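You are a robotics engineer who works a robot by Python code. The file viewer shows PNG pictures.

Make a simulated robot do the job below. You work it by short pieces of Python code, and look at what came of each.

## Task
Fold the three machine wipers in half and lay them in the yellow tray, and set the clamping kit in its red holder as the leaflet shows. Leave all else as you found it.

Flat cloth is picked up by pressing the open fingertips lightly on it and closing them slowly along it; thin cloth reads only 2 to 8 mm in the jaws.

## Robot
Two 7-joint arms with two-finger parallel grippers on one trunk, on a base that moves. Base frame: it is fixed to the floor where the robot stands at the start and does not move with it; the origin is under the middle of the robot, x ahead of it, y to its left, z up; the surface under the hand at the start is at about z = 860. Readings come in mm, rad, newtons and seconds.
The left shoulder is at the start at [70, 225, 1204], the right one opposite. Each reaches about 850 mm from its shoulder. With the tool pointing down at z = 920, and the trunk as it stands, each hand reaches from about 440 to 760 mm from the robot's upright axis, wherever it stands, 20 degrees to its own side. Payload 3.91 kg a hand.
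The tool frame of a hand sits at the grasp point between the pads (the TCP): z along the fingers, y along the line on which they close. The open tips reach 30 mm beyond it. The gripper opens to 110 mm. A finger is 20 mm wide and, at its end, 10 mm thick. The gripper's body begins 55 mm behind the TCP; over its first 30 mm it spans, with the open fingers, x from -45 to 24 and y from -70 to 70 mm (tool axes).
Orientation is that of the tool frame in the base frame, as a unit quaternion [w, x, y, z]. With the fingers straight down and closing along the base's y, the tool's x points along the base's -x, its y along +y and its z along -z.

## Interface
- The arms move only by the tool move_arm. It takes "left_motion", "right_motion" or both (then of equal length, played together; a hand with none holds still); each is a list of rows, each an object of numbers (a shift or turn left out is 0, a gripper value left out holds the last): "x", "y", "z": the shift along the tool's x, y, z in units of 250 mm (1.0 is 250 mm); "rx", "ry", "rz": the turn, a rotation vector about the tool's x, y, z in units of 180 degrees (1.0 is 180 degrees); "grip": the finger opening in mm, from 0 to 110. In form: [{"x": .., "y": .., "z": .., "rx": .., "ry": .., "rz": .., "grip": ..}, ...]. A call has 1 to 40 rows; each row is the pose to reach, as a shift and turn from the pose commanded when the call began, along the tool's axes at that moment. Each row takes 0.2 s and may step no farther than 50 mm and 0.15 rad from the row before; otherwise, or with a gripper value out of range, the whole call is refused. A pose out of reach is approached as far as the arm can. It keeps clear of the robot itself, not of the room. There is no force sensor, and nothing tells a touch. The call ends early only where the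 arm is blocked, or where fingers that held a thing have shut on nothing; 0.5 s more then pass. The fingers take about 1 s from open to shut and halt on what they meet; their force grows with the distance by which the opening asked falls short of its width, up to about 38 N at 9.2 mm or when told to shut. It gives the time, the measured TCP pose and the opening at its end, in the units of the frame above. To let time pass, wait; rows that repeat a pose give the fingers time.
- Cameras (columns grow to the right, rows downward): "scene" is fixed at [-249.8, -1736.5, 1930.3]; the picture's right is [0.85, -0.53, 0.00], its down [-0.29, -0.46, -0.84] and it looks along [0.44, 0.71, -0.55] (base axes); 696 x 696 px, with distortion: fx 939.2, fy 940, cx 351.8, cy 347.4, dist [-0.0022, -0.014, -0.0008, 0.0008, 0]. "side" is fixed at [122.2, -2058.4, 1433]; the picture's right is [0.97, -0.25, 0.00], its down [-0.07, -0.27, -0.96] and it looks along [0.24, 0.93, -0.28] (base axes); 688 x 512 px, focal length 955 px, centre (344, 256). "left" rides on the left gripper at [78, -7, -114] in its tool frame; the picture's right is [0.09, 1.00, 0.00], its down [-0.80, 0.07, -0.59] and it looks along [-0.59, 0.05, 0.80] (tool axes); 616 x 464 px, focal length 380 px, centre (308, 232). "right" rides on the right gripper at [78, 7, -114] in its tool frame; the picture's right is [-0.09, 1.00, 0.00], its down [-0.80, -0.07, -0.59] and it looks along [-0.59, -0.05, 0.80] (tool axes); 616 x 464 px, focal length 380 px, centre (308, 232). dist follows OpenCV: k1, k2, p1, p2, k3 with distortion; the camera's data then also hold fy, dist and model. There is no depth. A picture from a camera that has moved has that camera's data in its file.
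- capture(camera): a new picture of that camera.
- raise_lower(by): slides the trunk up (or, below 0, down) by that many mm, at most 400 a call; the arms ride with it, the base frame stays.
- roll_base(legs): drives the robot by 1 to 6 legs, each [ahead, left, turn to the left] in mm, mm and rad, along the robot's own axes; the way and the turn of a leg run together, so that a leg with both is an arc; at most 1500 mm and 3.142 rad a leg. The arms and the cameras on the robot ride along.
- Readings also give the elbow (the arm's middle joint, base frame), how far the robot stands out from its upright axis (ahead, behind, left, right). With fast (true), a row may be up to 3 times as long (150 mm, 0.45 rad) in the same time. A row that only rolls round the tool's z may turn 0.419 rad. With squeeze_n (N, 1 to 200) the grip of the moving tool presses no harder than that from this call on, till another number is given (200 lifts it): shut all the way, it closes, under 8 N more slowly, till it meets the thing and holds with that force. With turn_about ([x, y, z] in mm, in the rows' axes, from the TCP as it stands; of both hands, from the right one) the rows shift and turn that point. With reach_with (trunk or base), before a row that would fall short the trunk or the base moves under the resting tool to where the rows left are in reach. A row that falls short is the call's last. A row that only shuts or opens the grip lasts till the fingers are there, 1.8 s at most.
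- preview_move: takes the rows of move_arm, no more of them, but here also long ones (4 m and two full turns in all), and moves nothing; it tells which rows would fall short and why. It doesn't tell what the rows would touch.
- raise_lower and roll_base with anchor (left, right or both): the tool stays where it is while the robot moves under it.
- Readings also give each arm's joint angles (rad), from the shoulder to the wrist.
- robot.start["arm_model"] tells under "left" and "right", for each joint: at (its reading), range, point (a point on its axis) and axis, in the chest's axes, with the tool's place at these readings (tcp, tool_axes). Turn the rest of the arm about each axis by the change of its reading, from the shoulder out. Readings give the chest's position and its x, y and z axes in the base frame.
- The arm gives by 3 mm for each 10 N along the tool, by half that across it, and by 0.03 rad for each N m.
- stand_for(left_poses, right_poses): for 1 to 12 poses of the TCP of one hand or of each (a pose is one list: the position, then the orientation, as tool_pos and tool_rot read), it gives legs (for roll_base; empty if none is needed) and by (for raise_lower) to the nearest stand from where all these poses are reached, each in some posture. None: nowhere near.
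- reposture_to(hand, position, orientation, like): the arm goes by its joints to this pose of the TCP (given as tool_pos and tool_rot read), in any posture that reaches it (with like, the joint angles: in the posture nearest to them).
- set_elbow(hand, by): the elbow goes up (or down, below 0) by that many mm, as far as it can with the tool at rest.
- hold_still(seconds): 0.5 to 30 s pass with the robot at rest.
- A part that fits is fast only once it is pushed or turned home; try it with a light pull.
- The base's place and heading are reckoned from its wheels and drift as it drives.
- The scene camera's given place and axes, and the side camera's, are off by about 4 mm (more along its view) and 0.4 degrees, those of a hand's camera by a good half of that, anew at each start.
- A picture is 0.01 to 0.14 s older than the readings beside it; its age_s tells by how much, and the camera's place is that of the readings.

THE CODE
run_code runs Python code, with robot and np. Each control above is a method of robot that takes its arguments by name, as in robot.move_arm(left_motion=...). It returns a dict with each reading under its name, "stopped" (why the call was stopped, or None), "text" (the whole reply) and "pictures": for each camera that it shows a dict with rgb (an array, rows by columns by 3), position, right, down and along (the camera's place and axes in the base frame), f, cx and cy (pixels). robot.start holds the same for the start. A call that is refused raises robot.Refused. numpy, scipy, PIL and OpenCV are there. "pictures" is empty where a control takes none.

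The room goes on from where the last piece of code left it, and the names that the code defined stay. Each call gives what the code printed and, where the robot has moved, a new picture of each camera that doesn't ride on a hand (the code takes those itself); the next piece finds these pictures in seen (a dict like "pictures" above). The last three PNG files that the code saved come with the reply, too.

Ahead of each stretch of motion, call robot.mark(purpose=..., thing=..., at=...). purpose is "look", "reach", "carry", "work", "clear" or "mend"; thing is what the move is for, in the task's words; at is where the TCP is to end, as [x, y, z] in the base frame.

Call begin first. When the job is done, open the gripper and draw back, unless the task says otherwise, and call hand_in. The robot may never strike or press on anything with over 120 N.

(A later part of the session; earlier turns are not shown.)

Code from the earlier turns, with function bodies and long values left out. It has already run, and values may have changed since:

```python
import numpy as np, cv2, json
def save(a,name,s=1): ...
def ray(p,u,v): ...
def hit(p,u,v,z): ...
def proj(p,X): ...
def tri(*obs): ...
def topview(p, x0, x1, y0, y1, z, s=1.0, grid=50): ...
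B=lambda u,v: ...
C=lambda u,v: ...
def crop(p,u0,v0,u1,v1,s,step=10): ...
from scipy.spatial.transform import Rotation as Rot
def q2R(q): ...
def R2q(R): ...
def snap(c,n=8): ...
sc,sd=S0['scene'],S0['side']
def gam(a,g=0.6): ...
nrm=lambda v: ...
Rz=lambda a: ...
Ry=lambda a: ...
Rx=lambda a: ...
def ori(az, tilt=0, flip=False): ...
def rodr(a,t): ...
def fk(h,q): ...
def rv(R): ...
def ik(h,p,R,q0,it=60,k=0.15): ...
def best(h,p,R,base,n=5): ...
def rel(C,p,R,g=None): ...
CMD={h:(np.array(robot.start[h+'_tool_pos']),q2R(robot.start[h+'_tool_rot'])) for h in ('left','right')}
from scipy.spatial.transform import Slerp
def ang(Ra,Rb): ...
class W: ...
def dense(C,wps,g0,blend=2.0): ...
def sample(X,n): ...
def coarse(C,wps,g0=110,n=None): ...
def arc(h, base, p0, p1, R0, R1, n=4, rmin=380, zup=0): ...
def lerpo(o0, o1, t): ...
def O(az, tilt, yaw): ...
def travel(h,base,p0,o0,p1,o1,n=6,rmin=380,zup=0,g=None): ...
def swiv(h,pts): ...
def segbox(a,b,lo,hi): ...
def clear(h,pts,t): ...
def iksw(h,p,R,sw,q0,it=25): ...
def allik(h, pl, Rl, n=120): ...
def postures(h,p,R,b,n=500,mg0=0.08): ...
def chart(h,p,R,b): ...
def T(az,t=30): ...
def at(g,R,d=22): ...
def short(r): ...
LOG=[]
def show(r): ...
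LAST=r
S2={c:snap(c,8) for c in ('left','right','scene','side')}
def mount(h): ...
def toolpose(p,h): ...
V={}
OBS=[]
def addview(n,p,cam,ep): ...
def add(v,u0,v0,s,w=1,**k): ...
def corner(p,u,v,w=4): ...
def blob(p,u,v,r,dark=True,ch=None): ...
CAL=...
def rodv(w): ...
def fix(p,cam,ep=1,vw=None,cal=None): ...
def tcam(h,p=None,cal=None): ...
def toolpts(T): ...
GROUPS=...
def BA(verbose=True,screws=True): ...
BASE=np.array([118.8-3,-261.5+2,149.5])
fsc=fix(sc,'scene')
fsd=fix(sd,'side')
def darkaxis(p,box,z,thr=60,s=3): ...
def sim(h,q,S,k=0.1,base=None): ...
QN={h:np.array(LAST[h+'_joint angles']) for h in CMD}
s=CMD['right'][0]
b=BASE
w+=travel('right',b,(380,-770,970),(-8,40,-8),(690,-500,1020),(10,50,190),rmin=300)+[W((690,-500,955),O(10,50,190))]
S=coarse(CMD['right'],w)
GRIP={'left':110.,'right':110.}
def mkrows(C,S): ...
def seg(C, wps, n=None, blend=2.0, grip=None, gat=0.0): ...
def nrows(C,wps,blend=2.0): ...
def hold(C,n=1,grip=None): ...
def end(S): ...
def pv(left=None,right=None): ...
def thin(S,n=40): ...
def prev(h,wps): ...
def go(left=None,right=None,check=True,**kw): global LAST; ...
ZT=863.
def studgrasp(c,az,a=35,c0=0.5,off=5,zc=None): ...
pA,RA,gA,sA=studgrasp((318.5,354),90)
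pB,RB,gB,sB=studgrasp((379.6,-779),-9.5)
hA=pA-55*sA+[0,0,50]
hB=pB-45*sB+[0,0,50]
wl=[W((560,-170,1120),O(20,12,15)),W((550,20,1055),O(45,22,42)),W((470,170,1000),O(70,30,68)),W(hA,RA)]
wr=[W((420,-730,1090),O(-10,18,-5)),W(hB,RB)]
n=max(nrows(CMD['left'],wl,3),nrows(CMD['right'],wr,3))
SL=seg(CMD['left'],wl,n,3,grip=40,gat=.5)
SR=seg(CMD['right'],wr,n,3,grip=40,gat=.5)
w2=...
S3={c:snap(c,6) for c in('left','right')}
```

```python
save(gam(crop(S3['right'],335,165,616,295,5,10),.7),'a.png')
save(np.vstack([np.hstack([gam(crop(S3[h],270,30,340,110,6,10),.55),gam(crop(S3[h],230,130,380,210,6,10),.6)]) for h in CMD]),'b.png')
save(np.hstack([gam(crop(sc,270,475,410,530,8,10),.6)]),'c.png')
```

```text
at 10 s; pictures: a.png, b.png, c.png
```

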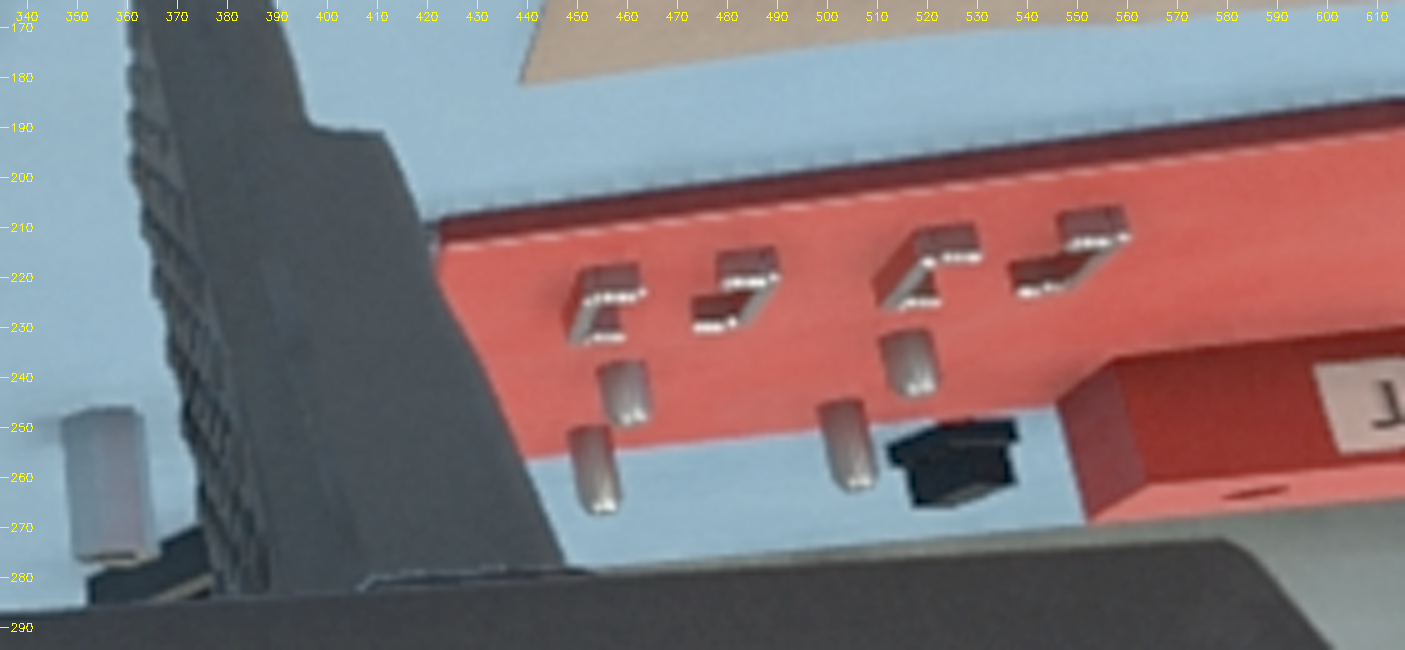

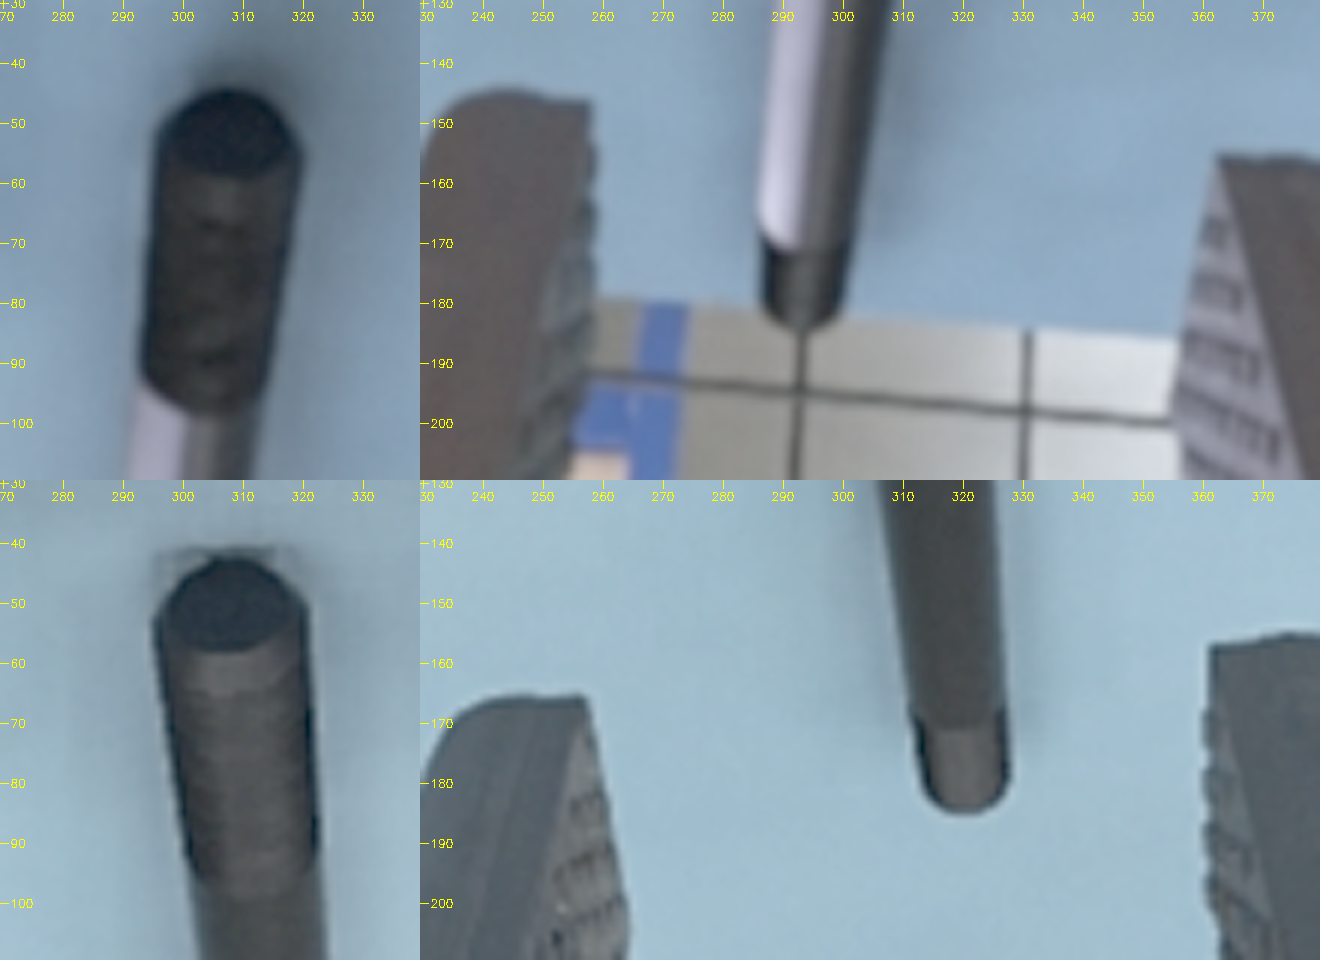

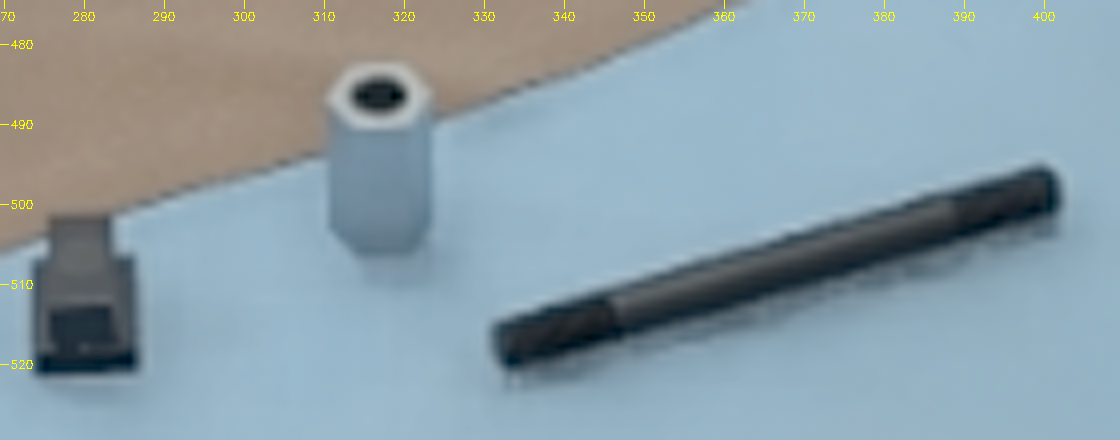

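```python
addview('R3',S3['right'],'right',1);addview('L3',S3['left'],'left',1)
add('R3',335,165,5,br2=(519,84),pFR=(441,248),h4=(1256,492),bFR=(1146,483),bRR=(1088,523),fp2=(631,423),cp2=(602,512),fp1=(916,393),cp1=(857,488),co2=(114,560))
OBS.append(['R3','co1',*blob(S3['right'],437,87,21),1]);OBS.append(['sc','co1',*blob(sc,317,486.3,4.5),1])
OBS.append(['sd','co1',*blob(sd,250.5,346,4),0.5])
GROUPS.append(['co1','co2'])
c=BA()
for n in('br2','pFR','h1','h4','co1','co2','fp1','cp1','fn2'): print(n,c['pt'][n],CAL['sd']['pt'][n])
print(c['vw'])
def FV(n): return fix(V[n]['p'],V[n]['cam'],V[n]['ep'],CAL['vw'].get(n))
zc=np.mean([c['pt'][n][2] for n in GROUPS[5]]);print('cloth z',zc)
print('plate bottom',hit(FV('R3'),335+441/5-.5,165+218/5-.5,zc-1),tri((FV('R3'),335+441/5-.5,165+218/5-.5),(FV('sd'),320+552/8-.5,245+856/8-.5),(FV('sc'),310+799/7-.5,310+1009/7-.5)))
for z in (zc+4,zc+5,zc+6):
    print(z,'A',hit(FV('L3'),307.7,51.7,z),hit(FV('L3'),293.2,178.5,z),'B',hit(FV('R3'),308.2,50.3,z),hit(FV('R3'),320.2,179,z),'width',np.linalg.norm(hit(FV('R3'),297.5,70,z)-hit(FV('R3'),322,68,z)))
print('B sc',hit(FV('sc'),332,517.5,zc+5),hit(FV('sc'),401.3,498,zc+5))
```

```text
rms 0.24 big [('sd', 'co1', [-0.0, -1.5]), ('right', 'sc0', [0.2, 1.4])]
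left [-0.06  2.18  4.   -0.42 -1.19 -1.44] sd [0.17 0.42 1.04 1.66 1.04 0.73]
right [-0.35 -1.32  1.28  0.15 -5.09 -2.56] sd [0.16 0.4  1.06 1.39 0.92 0.89]
scene [ 3.45 -1.71  0.24 -1.03  0.98  3.56] sd [2.72 2.49 2.9  1.37 1.51 1.4 ]
side [ 3.8  -3.07 -2.05 -1.45 -1.55 -0.98] sd [2.18 1.75 2.95 0.94 1.2  1.32]
ep {0: array([0.92, 0.15, 0.69])} tool [ 24.87 -66.    24.91  45.47  56.52  30.09   9.73]
br2 [ 487.25 -697.86  861.78] [0.95 0.43 0.85]
pFR [ 543.89 -708.32  866.97] [0.97 0.46 0.89]
h1 [ 698.64 -371.79  899.85] [1.06 0.57 0.93]
h4 [ 695.7  -521.58  899.88] [1.06 0.56 0.91]
co1 [ 321.22 -715.86  896.49] [0.97 0.4  0.84]
co2 [ 658.93 -786.64  896.58] [1.06 0.59 0.85]
fp1 [ 637.09 -605.67  881.82] [0.99 0.49 0.88]
cp1 [ 693.91 -606.68  889.64] [1.04 0.52 0.89]
fn2 [ 557.41 -269.06  878.27] [0.98 0.6  1.06]
{'L0': array([-0.09, -0.1 , -0.16, -0.31,  0.41,  0.02]), 'R0': array([ 0.11, -0.06, -0.1 ,  0.05, -0.05, -0.44]), 'L1': array([-0.2 ,  0.03,  0.02,  0.11,  0.47, -0.18]), 'R1': array([ 0.19,  0.13,  0.09, -0.19, -0.63,  0.04]), 'L2': array([-0.42,  0.11,  0.34, -0.38,  0.34, -0.31]), 'R2': array([ 0.22, -0.01, -0.27,  0.21, -0.26, -0.64]), 'R3': array([ 0.08, -0.09,  0.07,  0.99, -0.34, -0.49]), 'L3': array([-0., -0., -0.,  0.,  0., -0.])}
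cloth z 862.1838393068238
plate bottom [ 544.56 -707.59  861.18] (array([ 544.11, -707.5 ,  861.51]), [0.2, 0.2, 0.4])
866.1838393068238 A [321.74 292.09 866.18] [323.82 414.8  866.18] B [ 320.37 -764.73  866.18] [ 442.36 -785.54  866.18] width 11.281710262601301
867.1838393068238 A [321.77 291.05 867.18] [323.83 412.78 867.18] B [ 319.37 -764.53  867.18] [ 440.39 -785.18  867.18] width 11.192742515531624
868.1838393068238 A [321.79 290.01 868.18] [323.83 410.77 868.18] B [ 318.36 -764.33  868.18] [ 438.42 -784.81  868.18] width 11.10377476846208
B sc [ 320.09 -764.89  867.18] [ 441.68 -786.37  867.18]
at 10 s; pictures: none, as the robot has not moved
```

```python
ZT=861.
ERR={}
def upd(h,p):
    t,R=toolpose(p,h);ERR[h]=(t-CMD[h][0],R@CMD[h][1].T);return t,R
def comp(h,p,R): return np.array(p,float)-ERR[h][0],ERR[h][1].T@R
for h in CMD: upd(h,S3[h])
pA,RA,gA,sA=studgrasp((322.8,353),89.0,off=4,c0=0.3);pB,RB,gB,sB=studgrasp((380.8,-775),-9.65,off=4,c0=0.3)
D={}
for h,p,R,s in(('left',pA,RA,sA),('right',pB,RB,sB)):
    p,R=comp(h,p,R);D[h]=[W(p-8*s+[0,0,14],R,v=.5),W(p,R,v=.2)]
n=max(nrows(CMD[h],D[h]) for h in D)
for h in D:
    S=seg(CMD[h],D[h],n);D[h]=S+hold(end(S),1)+hold(end(S),1,grip=0)
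robot.mark(purpose='reach',thing='long studs',at=pB.round().tolist())
r=go(**D)
S4={c:snap(c,4) for c in('left','right')}
for h,p in(('left',pA),('right',pB)): print(h,upd(h,S4[h])[0]-p)
save(np.hstack([gam(crop(S4[h],200,0,420,300,3,20),.6) for h in CMD]),'a.png')
```

```text
rows 9 t 13.4 stopped None chest [116.4, -256.6, 1352.0]
  left [321.7, 336.8, 891.3] err [-1.29  1.69 -1.13] rot err mrad [-3.  -0.5  3.5] open 10.6 q [0.26, 1.69, -1.31, 1.86, -0.59, -0.74, -3.01] elbow [185.0, 268.0, 1370.0]
  right [366.6, -772.0, 890.8] err [-0.77  2.35  1.2 ] rot err mrad [-3.   0.2  5.7] open 10.6 q [0.7, 1.79, -2.05, 1.9, 0.39, -0.19, 1.56] elbow [145.0, -779.0, 1383.0]
{"left joints allow a turn about the tool's z of": [0.0, -6.109], "right joints allow a turn about the tool's z of": [1.396, -4.538]}
left [-0.41  0.02 -0.63]
right [0.92 0.61 0.13]
at 13 s; pictures: scene, side, a.png
```

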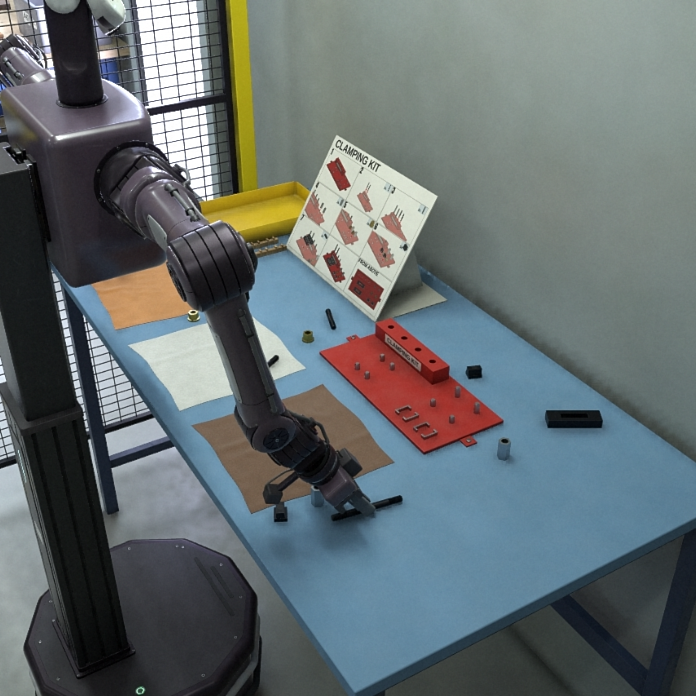

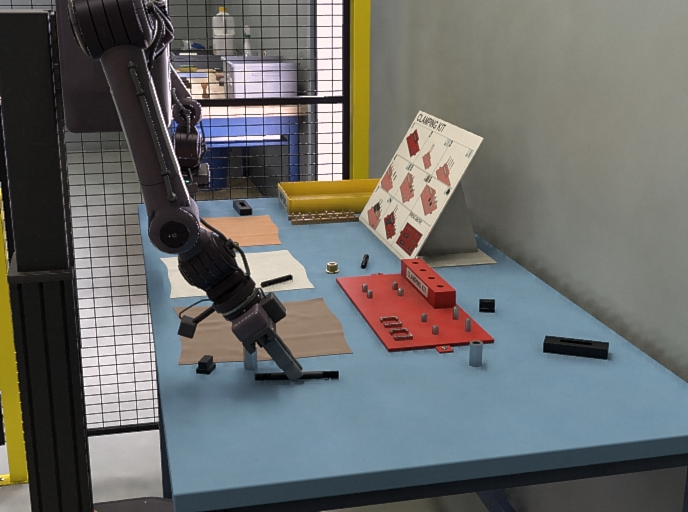

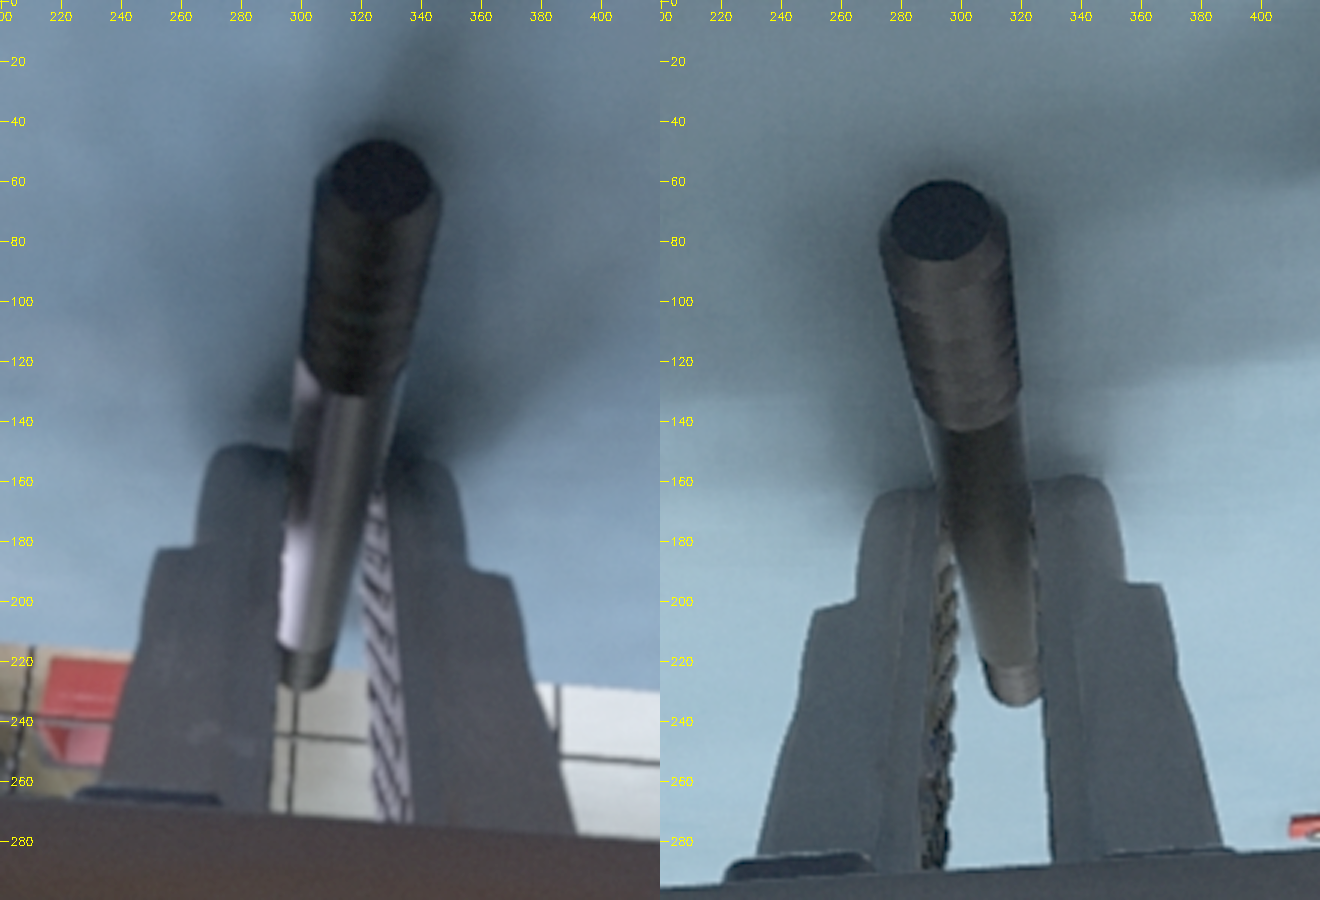

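```python
TP={h:toolpose(S4[h],h) for h in CMD}
STUD={}
for h,ne,fa in(('left',(326.5,59),(300.3,221)),('right',(293.3,73),(317.8,226.5))):
    q=fix(S4[h],h);t,R=TP[h];a=R.T@(hit(q,*ne,ZT+6)-t);b=R.T@(hit(q,*fa,ZT+6)-t);print(h,a,b,np.linalg.norm(b-a),nrm(b-a))
s4=fix(snap('side',6),'side');t,R=TP['right']
xs=np.arange(-110,130,1/4);zs=np.arange(-260,50,1/4);Z,X=np.meshgrid(zs,xs,indexing='ij')
uv=proj(s4,t+np.stack([X,0*X,Z],-1)@R.T).astype(np.float32);im=gam(cv2.remap(s4['rgb'],uv[...,0],uv[...,1],cv2.INTER_CUBIC),.6).copy()
for x in range(-100,130,20): cv2.line(im,((x+110)*4,0),((x+110)*4,1240),(255,255,0),1);cv2.putText(im,str(x),((x+110)*4+2,12),0,.45,(255,0,0),1)
for z in range(-260,50,20): cv2.line(im,(0,(z+260)*4),(960,(z+260)*4),(255,255,0),1);cv2.putText(im,str(z),(2,(z+260)*4-2),0,.45,(255,0,0),1)
save(im,'a.png')
```

```text
left [52.    0.01 -6.97] [-47.16  -0.47  62.06] 120.81770378363146 [-0.82 -0.    0.57]
right [53.09 -0.22 -7.08] [-47.46  -0.06  63.61] 122.91742172607333 [-0.82  0.    0.58]
at 13 s; pictures: a.png
```

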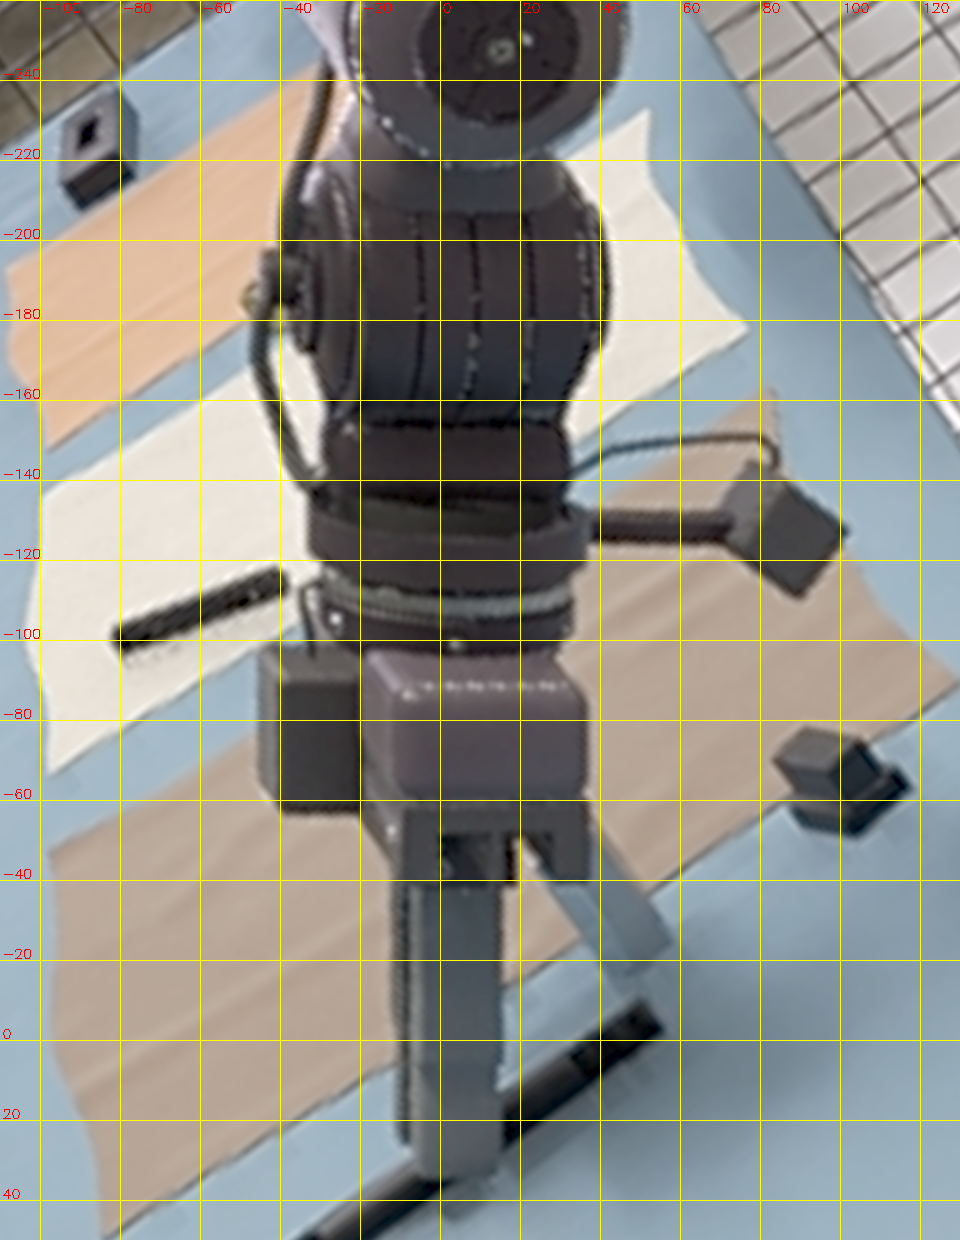

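```python
PT=CAL['pt']
STUD={h:dict(top=np.array([52.6,0,-7.]),s=nrm([-.82,0,.574]),L=125.) for h in CMD}
def tip(h): d=STUD[h];return d['top']+d['s']*d['L']
def studpose(h,X,az):
    s=STUD[h]['s'];t=90-np.degrees(np.arctan2(s[2],-s[0]));R=O(az,t,az+180)
    return np.array(X,float)-R@tip(h),R,t
pl,Rl,tl=studpose('left',PT['h1']+[0,0,12],-30);print(pl,tl,Rl@STUD['left']['s'])
pl,Rl=comp('left',pl,Rl)
up=CMD['left'][0]+[5,-8,70]
wl=[W(up,CMD['left'][1],v=.7)]+travel('left',BASE,up,(89,35,89),pl+[-15,10,30],(-30,tl,150),rmin=400,zup=10)+[W(pl,Rl,v=.4)]
up=CMD['right'][0]+[10,0,70]
wr=[W(up,CMD['right'][1],v=.7)]+travel('right',BASE,up,(-9.65,35,-9.65),(570,-610,1010),(10,55,190),rmin=300)
n=max(nrows(CMD['left'],wl),nrows(CMD['right'],wr))
robot.mark(purpose='carry',thing='long stud',at=pl.round().tolist())
r=go(seg(CMD['left'],wl,n),seg(CMD['right'],wr,n))
if r:
    S5={c:snap(c,6) for c in('left','right','side','scene')}
    for h in CMD: upd(h,S5[h]);print(ERR[h][0])
    save(gam(crop(S5['left'],0,0,616,330,2,20),.7),'a.png');save(gam(crop(S5['right'],0,0,616,330,2,20),.7),'b.png')
```

```text
[ 677.48 -359.58  989.74] 55.00797980144133 [-0.  0. -1.]
rows 29 t 17.0 stopped stopped in row 15 (right hand): the held thing left the tool; the commanded pose is now the measured one chest [117.3, -257.2, 1353.7]
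  left [573.4, 26.2, 1000.5] err [-104.94  388.61    9.32] rot err mrad [ 861.3  325.3 -336.4] open 10.6 q [0.67, 1.11, -0.89, 2.02, -1.3, -0.72, -2.03] elbow [286.0, 230.0, 1247.0]
  right [466.2, -694.7, 984.1] err [-103.8  -84.7  -25.9] rot err mrad [ 1290.4   277.2 -1226.8] open 0.0 q [0.6, 1.89, -1.65, 2.16, 0.26, -0.23, 0.01] elbow [140.0, -773.0, 1415.0]
{"left joints allow a turn about the tool's z of": [1.047, -5.061], "right joints allow a turn about the tool's z of": [2.967, -3.142]}
[-104.75  389.75    8.69]
[-104.    -83.97  -25.03]
at 17 s; pictures: scene, side, a.png, b.png
```

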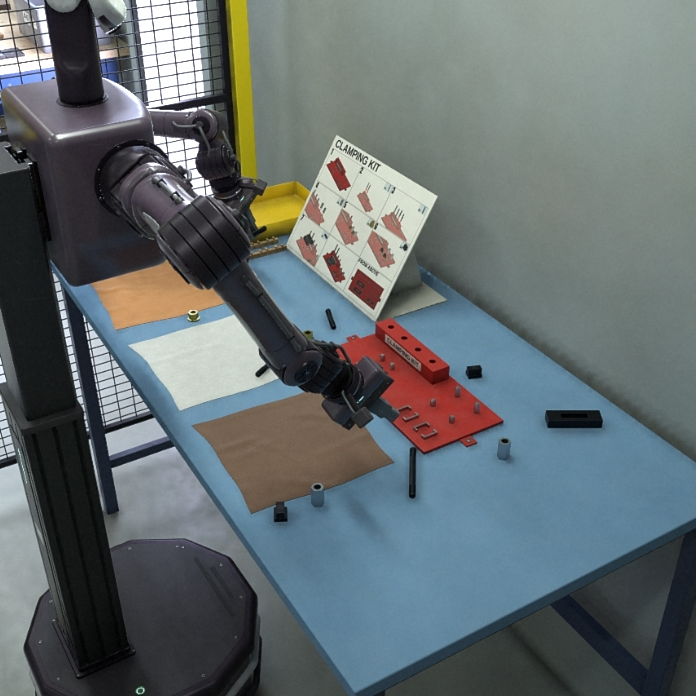

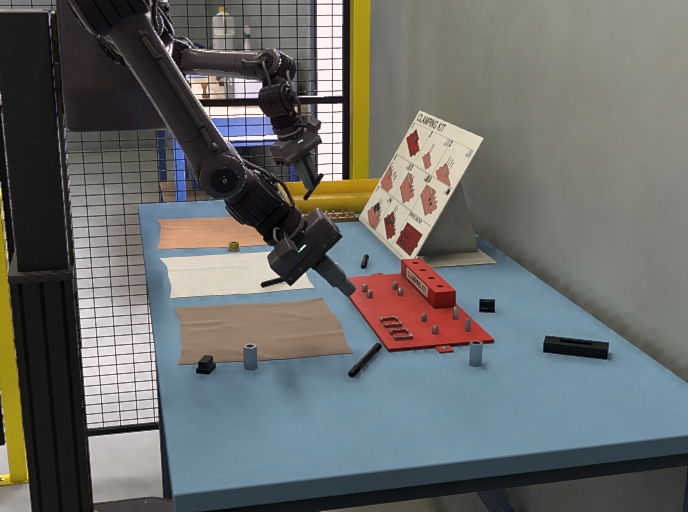

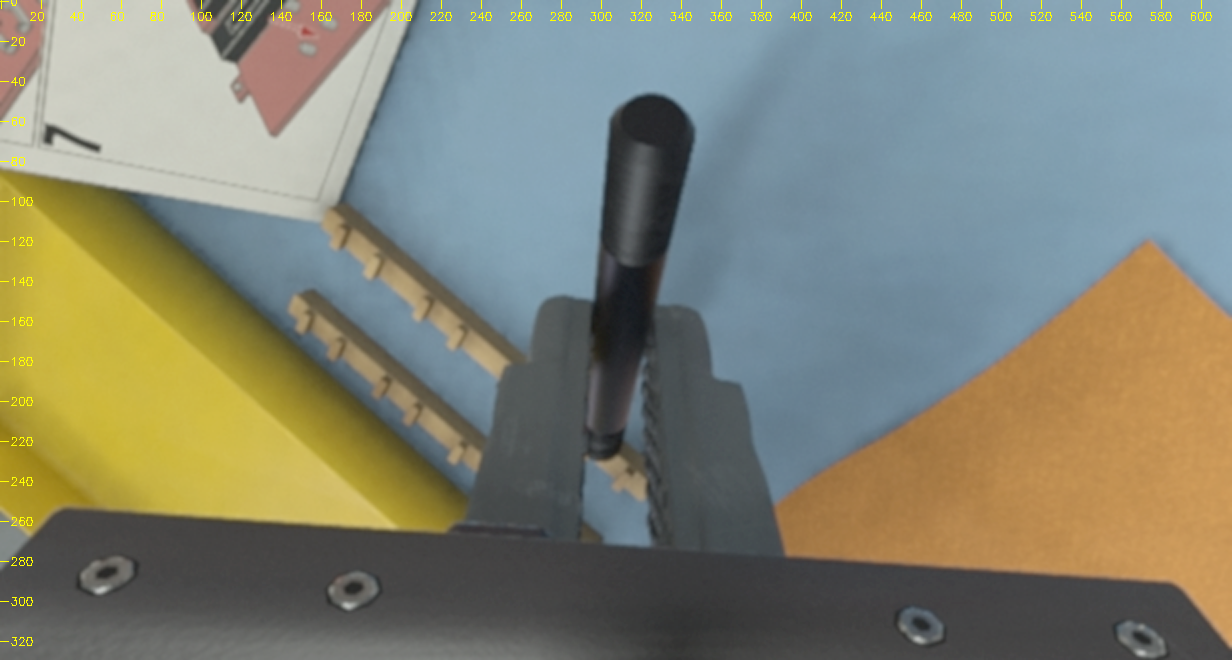

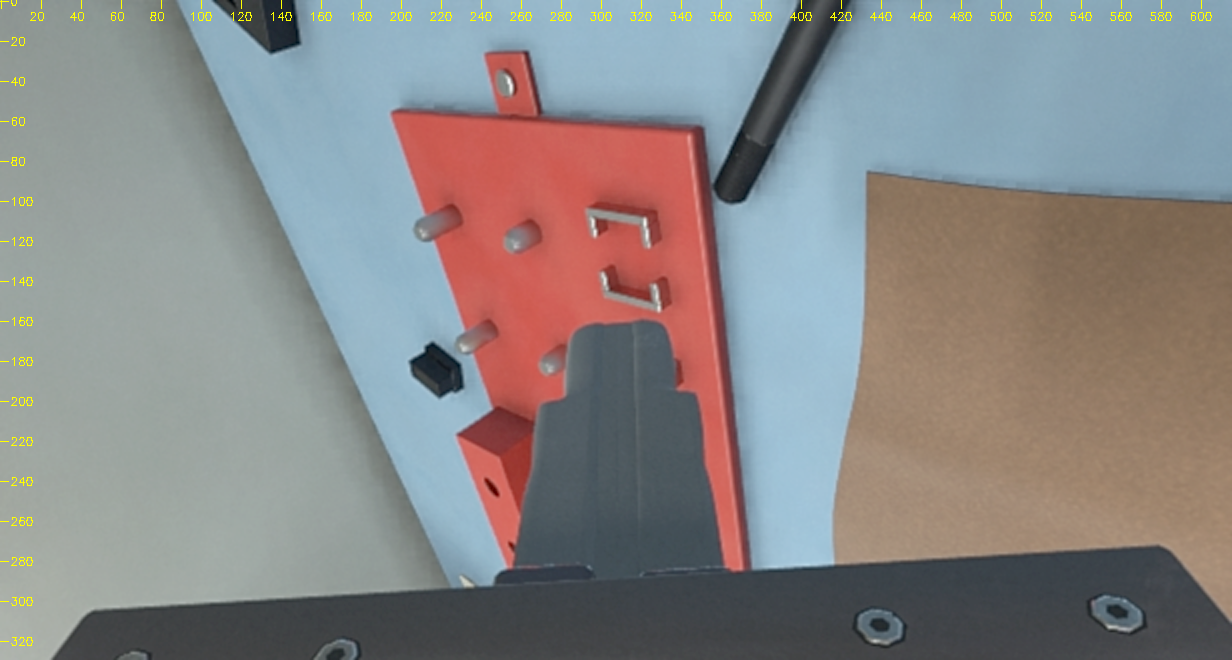

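```python
for h in CMD: CMD[h]=toolpose(S5[h],h);ERR[h]=(np.zeros(3),np.eye(3))
addview('R5',S5['right'],'right',1);addview('L5',S5['left'],'left',1)
def tiles(v,names,r=14,s=7,cols=7):
    q=FV(v);out=[]
    for n in names:
        u,w=proj(q,CAL['pt'][n])
        if not(2<u<q['rgb'].shape[1]-2 and 2<w<q['rgb'].shape[0]-2): continue
        u0,v0=int(round(u))-r,int(round(w))-r
        a=cv2.copyMakeBorder(q['rgb'],r+2,r+2,r+2,r+2,cv2.BORDER_CONSTANT)[v0+r+2:v0+3*r+3,u0+r+2:u0+3*r+3]
        im=gam(cv2.resize(a,None,fx=s,fy=s,interpolation=cv2.INTER_CUBIC),.7).copy()
        cv2.drawMarker(im,(int((u-u0+.5)*s),int((w-v0+.5)*s)),(0,255,0),cv2.MARKER_CROSS,9,1)
        cv2.putText(im,'%s %.1f %.1f'%(n,u,w),(2,12),0,.42,(255,255,0),1);out.append(im)
    while len(out)%cols: out.append(np.zeros_like(out[0]))
    return np.vstack([np.hstack(out[i:i+cols]) for i in range(0,len(out),cols)])
save(np.vstack([tiles('R5',['br2','pFR','pRR','s2','cp2','fp2','cp1','fp1','bRR','bFR','h4']),tiles('L5',['or3'])]),'a.png')
f5=fix(S5['scene'],'scene')
print(darkaxis(f5,(420,545,-830,-690),867,85))
print(hit(FV('R5'),365,94,867),hit(FV('R5'),412,0,867))
save(gam(topview(f5,400,600,-850,-650,867,4),.7),'b.png')
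```

```text
(array([ 497.45, -740.83]), np.float64(-128.69020056172113), np.float64(138.78841268811257), np.float64(12.709194195143127))
[ 531.82 -691.57  867.  ] [ 496.64 -740.67  867.  ]
at 17 s; pictures: a.png, b.png
```

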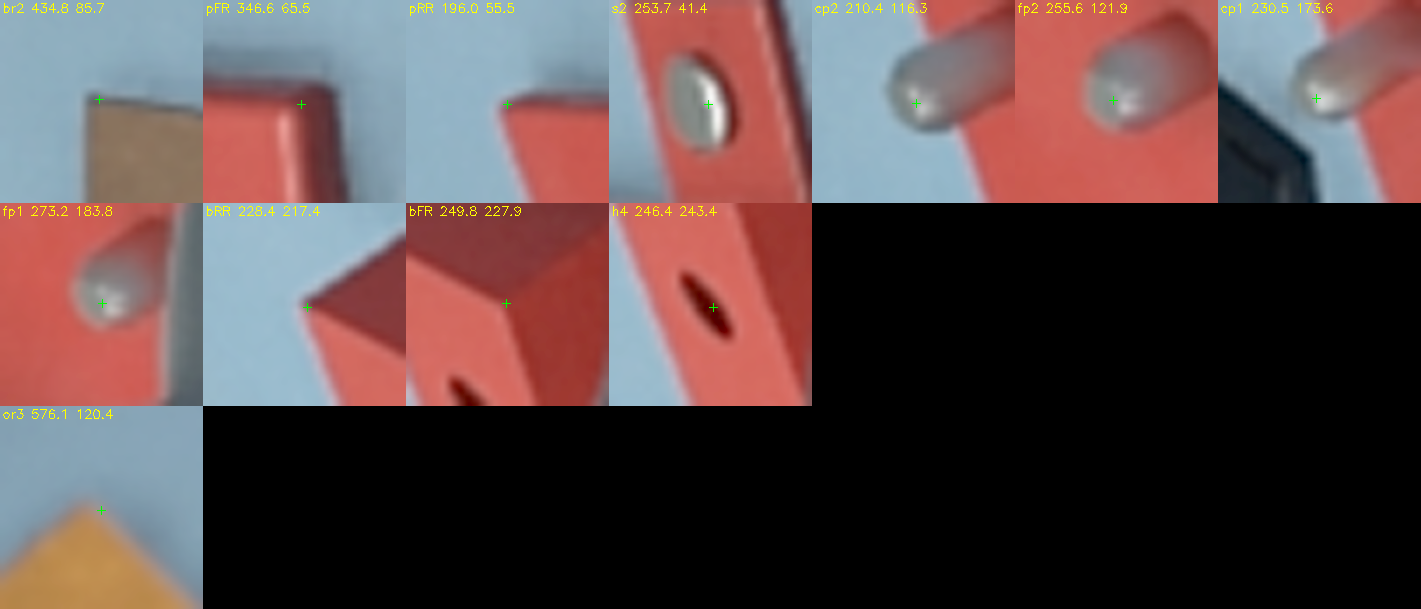

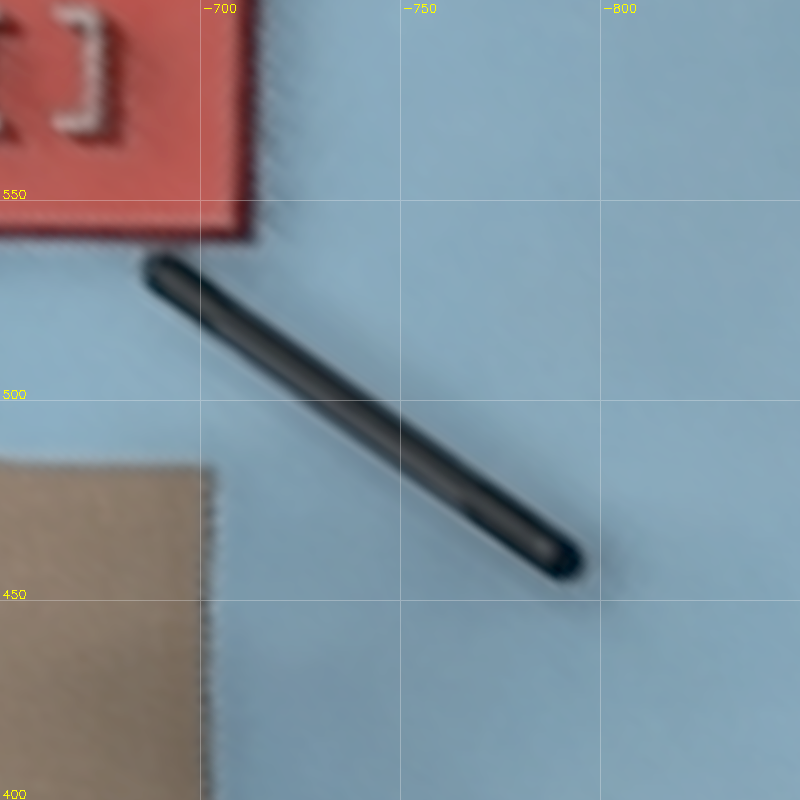

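```python
def addrel(v,**k):
    q=FV(v)
    for n,(du,dv) in k.items():
        u,w=proj(q,CAL['pt'][n]);OBS.append([v,n,u+du,w+dv,1])
addrel('R5',br2=(-1.7,-.8),pFR=(-1.2,.7),pRR=(-1.1,.2),s2=(-1.6,-.2),cp2=(-.3,0),fp2=(.3,0),cp1=(0,0),fp1=(0,.3),bRR=(-.9,-.4),bFR=(-.4,.3),h4=(-.9,-.2))
addrel('L5',or3=(-1.8,-1.8))
c=BA();PT=CAL['pt'];print({n:PT[n] for n in('h1','h2','h3','h4','br2')})
def Y(yaw,pitch): return O(yaw,pitch,yaw)   # closing line level; pitch>0: camera underneath, <0: camera on top
def studgrasp(c,az,a=12,c0=0.0,off=4,zc=None):
    R=Y(az,a);A_=np.radians(a);g=np.array([0,0,30-(6-c0)/np.cos(A_)+10*np.tan(A_)]);s=Rz(az)@[1,0,0]
    G=np.array([c[0],c[1],ZT+6 if zc is None else zc])-off*s
    return G-R@g,R,g,s
pB,RB,gB,sB=studgrasp((496.5,-740),54.4);hB=pB-15*sB+[0,0,45];print(pB,gB)
pl,Rl,tl=studpose('left',PT['h1']+[0,0,12],-30);pl=pl-[0,1,0]
wl=[W((625,-200,1020),Slerp([0,1],Rot.from_matrix([CMD['left'][1],Rl]))(.6).as_matrix(),v=.8),W(pl+[-10,12,22],Rl,v=.8),W(pl,Rl,v=.35)]
wr=[W(hB,RB)]
robot.mark(purpose='mend',thing='long stud that slipped; the other long stud goes on to its hole',at=pB.round().tolist())
n=max(nrows(CMD['left'],wl),nrows(CMD['right'],wr))
r=go(seg(CMD['left'],wl,n),seg(CMD['right'],wr,n,grip=36))
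if r:
    S6={c:snap(c,6) for c in('left','right','side','scene')}
    for h in CMD: upd(h,S6[h]);print(ERR[h][0])
    save(gam(crop(S6['left'],0,0,616,330,2,20),.7),'a.png');save(gam(crop(S6['right'],0,0,616,330,2,20),.7),'b.png')
```

```text
rms 0.25 big [('sd', 'co1', [-0.1, -1.5]), ('right', 'sc0', [0.2, 1.5])]
left [-0.07  2.2   4.23 -1.04 -1.13 -1.22] sd [0.16 0.38 0.7  1.37 0.95 0.7 ]
right [-0.33 -1.26  1.51  0.02 -5.22 -2.27] sd [0.15 0.36 0.71 1.12 0.85 0.85]
scene [ 3.23 -1.31  0.39 -0.72  1.39  3.19] sd [2.53 2.42 2.45 1.32 1.35 1.32]
side [ 3.88 -2.82 -2.01 -1.32 -1.24 -1.5 ] sd [1.97 1.66 2.54 0.91 1.05 1.26]
ep {0: array([1.33, 0.24, 0.87])} tool [ 24.74 -65.91  24.88  45.42  56.36  29.83   9.7 ]
{'h1': array([ 699.35, -371.71,  899.84]), 'h2': array([ 698.28, -421.87,  899.87]), 'h3': array([ 697.4 , -471.81,  899.91]), 'h4': array([ 696.52, -521.58,  899.91]), 'br2': array([ 488.1 , -697.96,  861.52])}
[ 491.03 -747.65  892.42] [ 0.    0.   25.99]
rows 15 t 21.2 stopped None chest [119.0, -260.0, 1353.5]
  left [678.0, -361.6, 990.3] err [-0.19 -1.1   0.56] rot err mrad [ 1.2 -7.4  0.5] open 10.6 q [0.74, 0.31, -1.32, 1.55, -0.03, -0.8, -2.12] elbow [384.0, 41.0, 1141.0]
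  right [483.1, -760.8, 936.8] err [ 0.81 -0.96 -0.62] rot err mrad [-0.5 -2.7  1. ] open 36.0 q [0.73, 1.58, -1.26, 1.61, -0.9, 0.15, 0.66] elbow [200.0, -782.0, 1345.0]
{"left joints allow a turn about the tool's z of": [2.443, -2.094], "right joints allow a turn about the tool's z of": [2.269, -3.665]}
[-0.21 -0.15 -0.38]
[ 0.77 -0.52  0.25]
at 21 s; pictures: scene, side, a.png, b.png
```

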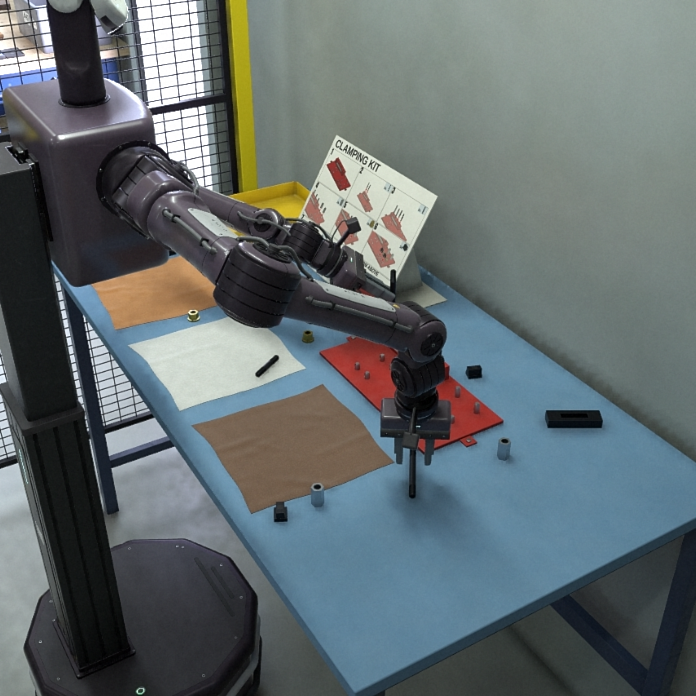

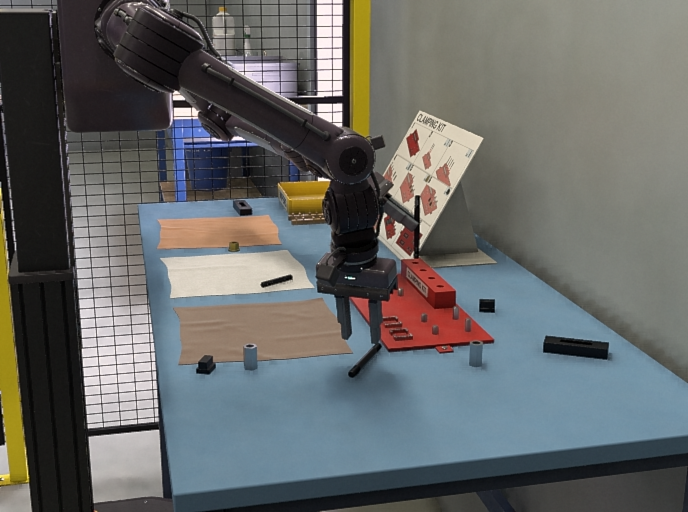

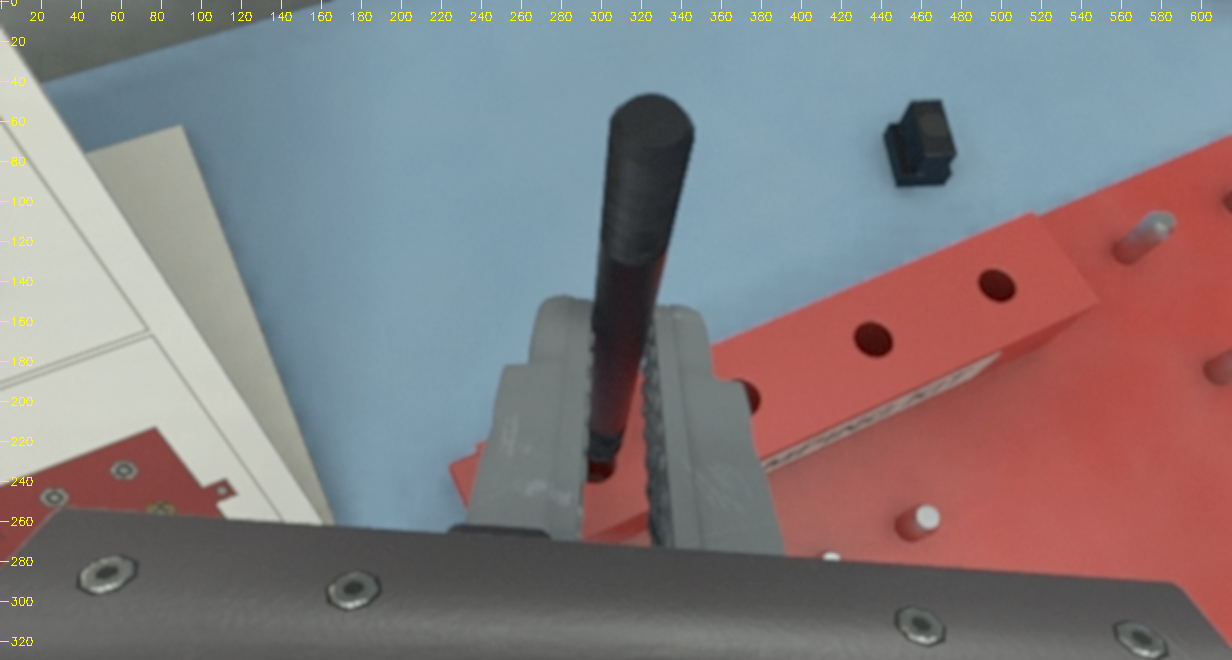

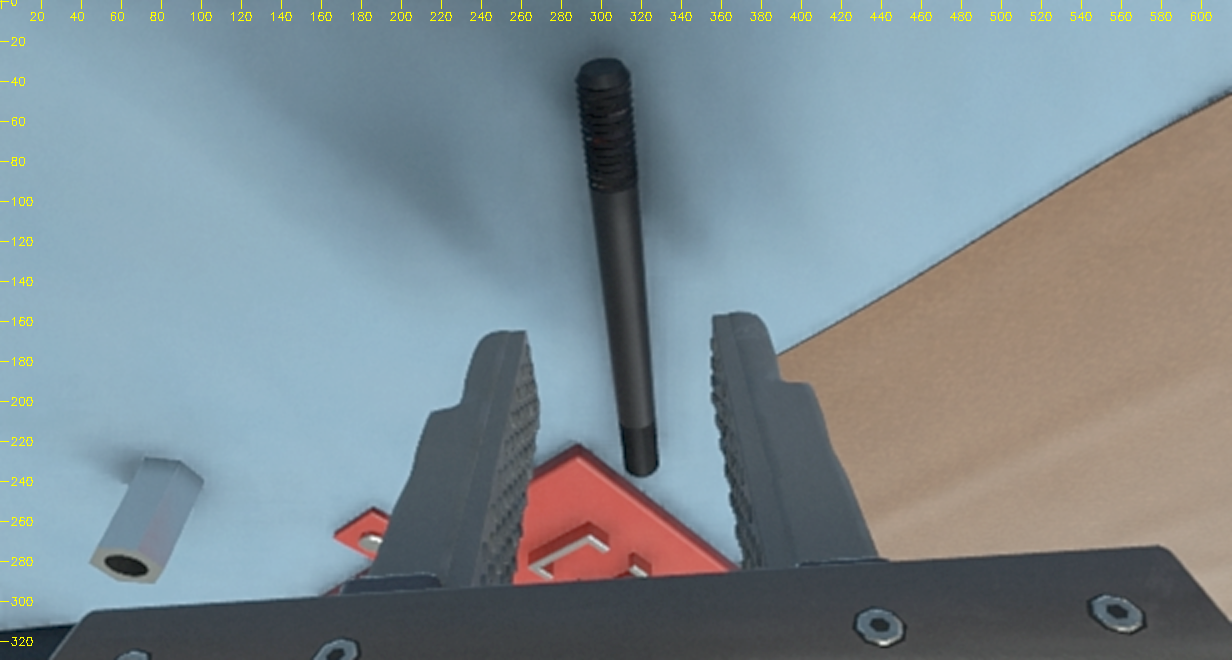

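```python
addview('L6',S6['left'],'left',1);addview('R6',S6['right'],'right',1)
save(np.vstack([tiles('L6',['h3','h4','cr2','bRR','bFR','bRL','cp1']),tiles('R6',['co2','pFR'])]),'b.png')
OBS.append(['L6','h3',*blob(S6['left'],436,169,14,ch=0),1]);OBS.append(['L6','h4',*blob(S6['left'],497.5,142,14,ch=0),1]);OBS.append(['L6','cr2',*blob(S6['left'],463,257.5,8,False,ch=2),1])
OBS.append(['R6','co2',*blob(S6['right'],62,282,13),1])
c=BA();PT=CAL['pt'];print({n:PT[n] for n in('h1','h2','h3','h4')},c['vw']['L6'])
def circ(c,ax,r,n=48):
    ax=nrm(ax);u=nrm(np.cross(ax,[.3,.5,.8]));v=np.cross(ax,u);t=np.linspace(0,2*np.pi,n+1)[:,None]
    return np.array(c)+r*(np.cos(t)*u+np.sin(t)*v)
def over(q,box,s,curves,g=.6):
    u0,v0,u1,v1=box;im=gam(crop(q,u0,v0,u1,v1,s,10),g).copy()
    for X,col in curves:
        uv=(proj(q,X)-[u0,v0]+.5)*s;cv2.polylines(im,[np.round(uv*8).astype(np.int32)],False,col,1,cv2.LINE_AA,3)
    return im
def studcurves(h,t,R):
    d=STUD[h];top=t+R@d['top'];s=R@d['s'];L=d['L']
    return [(circ(top,s,4.5),(0,255,0)),(circ(top+1.5*s,s,6),(0,255,0)),(circ(top+(L-1.5)*s,s,6),(0,255,0)),(circ(top+25*s,s,6),(0,255,255)),(circ(top+(L-25)*s,s,6),(0,255,255))]
t,R=toolpose(S6['left'],'left');q=FV('L6')
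ql=fix(S6['left'],'left')
cur=studcurves('left',t,R)
print('tip',t+R@tip('left'),'dir',R@STUD['left']['s'])
a=over(ql,(275,195,335,255),10,cur+[(circ(PT['h1'],[0,0,1],6.5),(255,255,0))])
b=over(ql,(295,35,355,95),10,cur)
cc=over(fix(S6['side'],'side'),(402,190,432,270),10,cur+[(circ(PT['h1'],[0,0,1],6.5),(255,255,0))])
save(np.hstack([np.vstack([a,np.zeros((200,600,3),np.uint8)]),np.vstack([b,np.zeros((200,600,3),np.uint8)]),cc]),'a.png')
q=FV('R6');print('B',hit(q,301,35,867),hit(q,320,231,867))
```

```text
rms 0.24 big [('sd', 'co1', [-0.1, -1.5]), ('right', 'sc0', [0.2, 1.4])]
left [-0.11  2.08  4.64 -0.93 -0.73 -1.39] sd [0.16 0.35 0.6  1.25 0.91 0.68]
right [-0.36 -1.38  1.92  0.07 -4.9  -2.54] sd [0.14 0.33 0.61 1.08 0.81 0.81]
scene [ 3.84 -1.48  0.37 -0.92  1.13  3.02] sd [2.51 2.42 2.34 1.31 1.34 1.28]
side [ 4.8  -2.8  -2.23 -1.5  -1.63 -1.43] sd [1.85 1.65 2.4  0.9  1.02 1.23]
ep {0: array([1.32, 0.27, 0.99])} tool [ 24.67 -65.56  24.85  45.36  56.26  29.98   9.69]
{'h1': array([ 699.67, -371.42,  899.31]), 'h2': array([ 698.63, -421.58,  899.33]), 'h3': array([ 697.83, -471.35,  899.28]), 'h4': array([ 696.91, -521.25,  899.37])} [-0.04 -0.25  0.21 -0.51 -0.05 -0.18]
tip [ 699.52 -372.71  911.54] dir [ 0.  0. -1.]
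B [ 461.32 -790.34  867.  ] [ 531.78 -691.93  867.  ]
at 21 s; pictures: b.png, a.png
```

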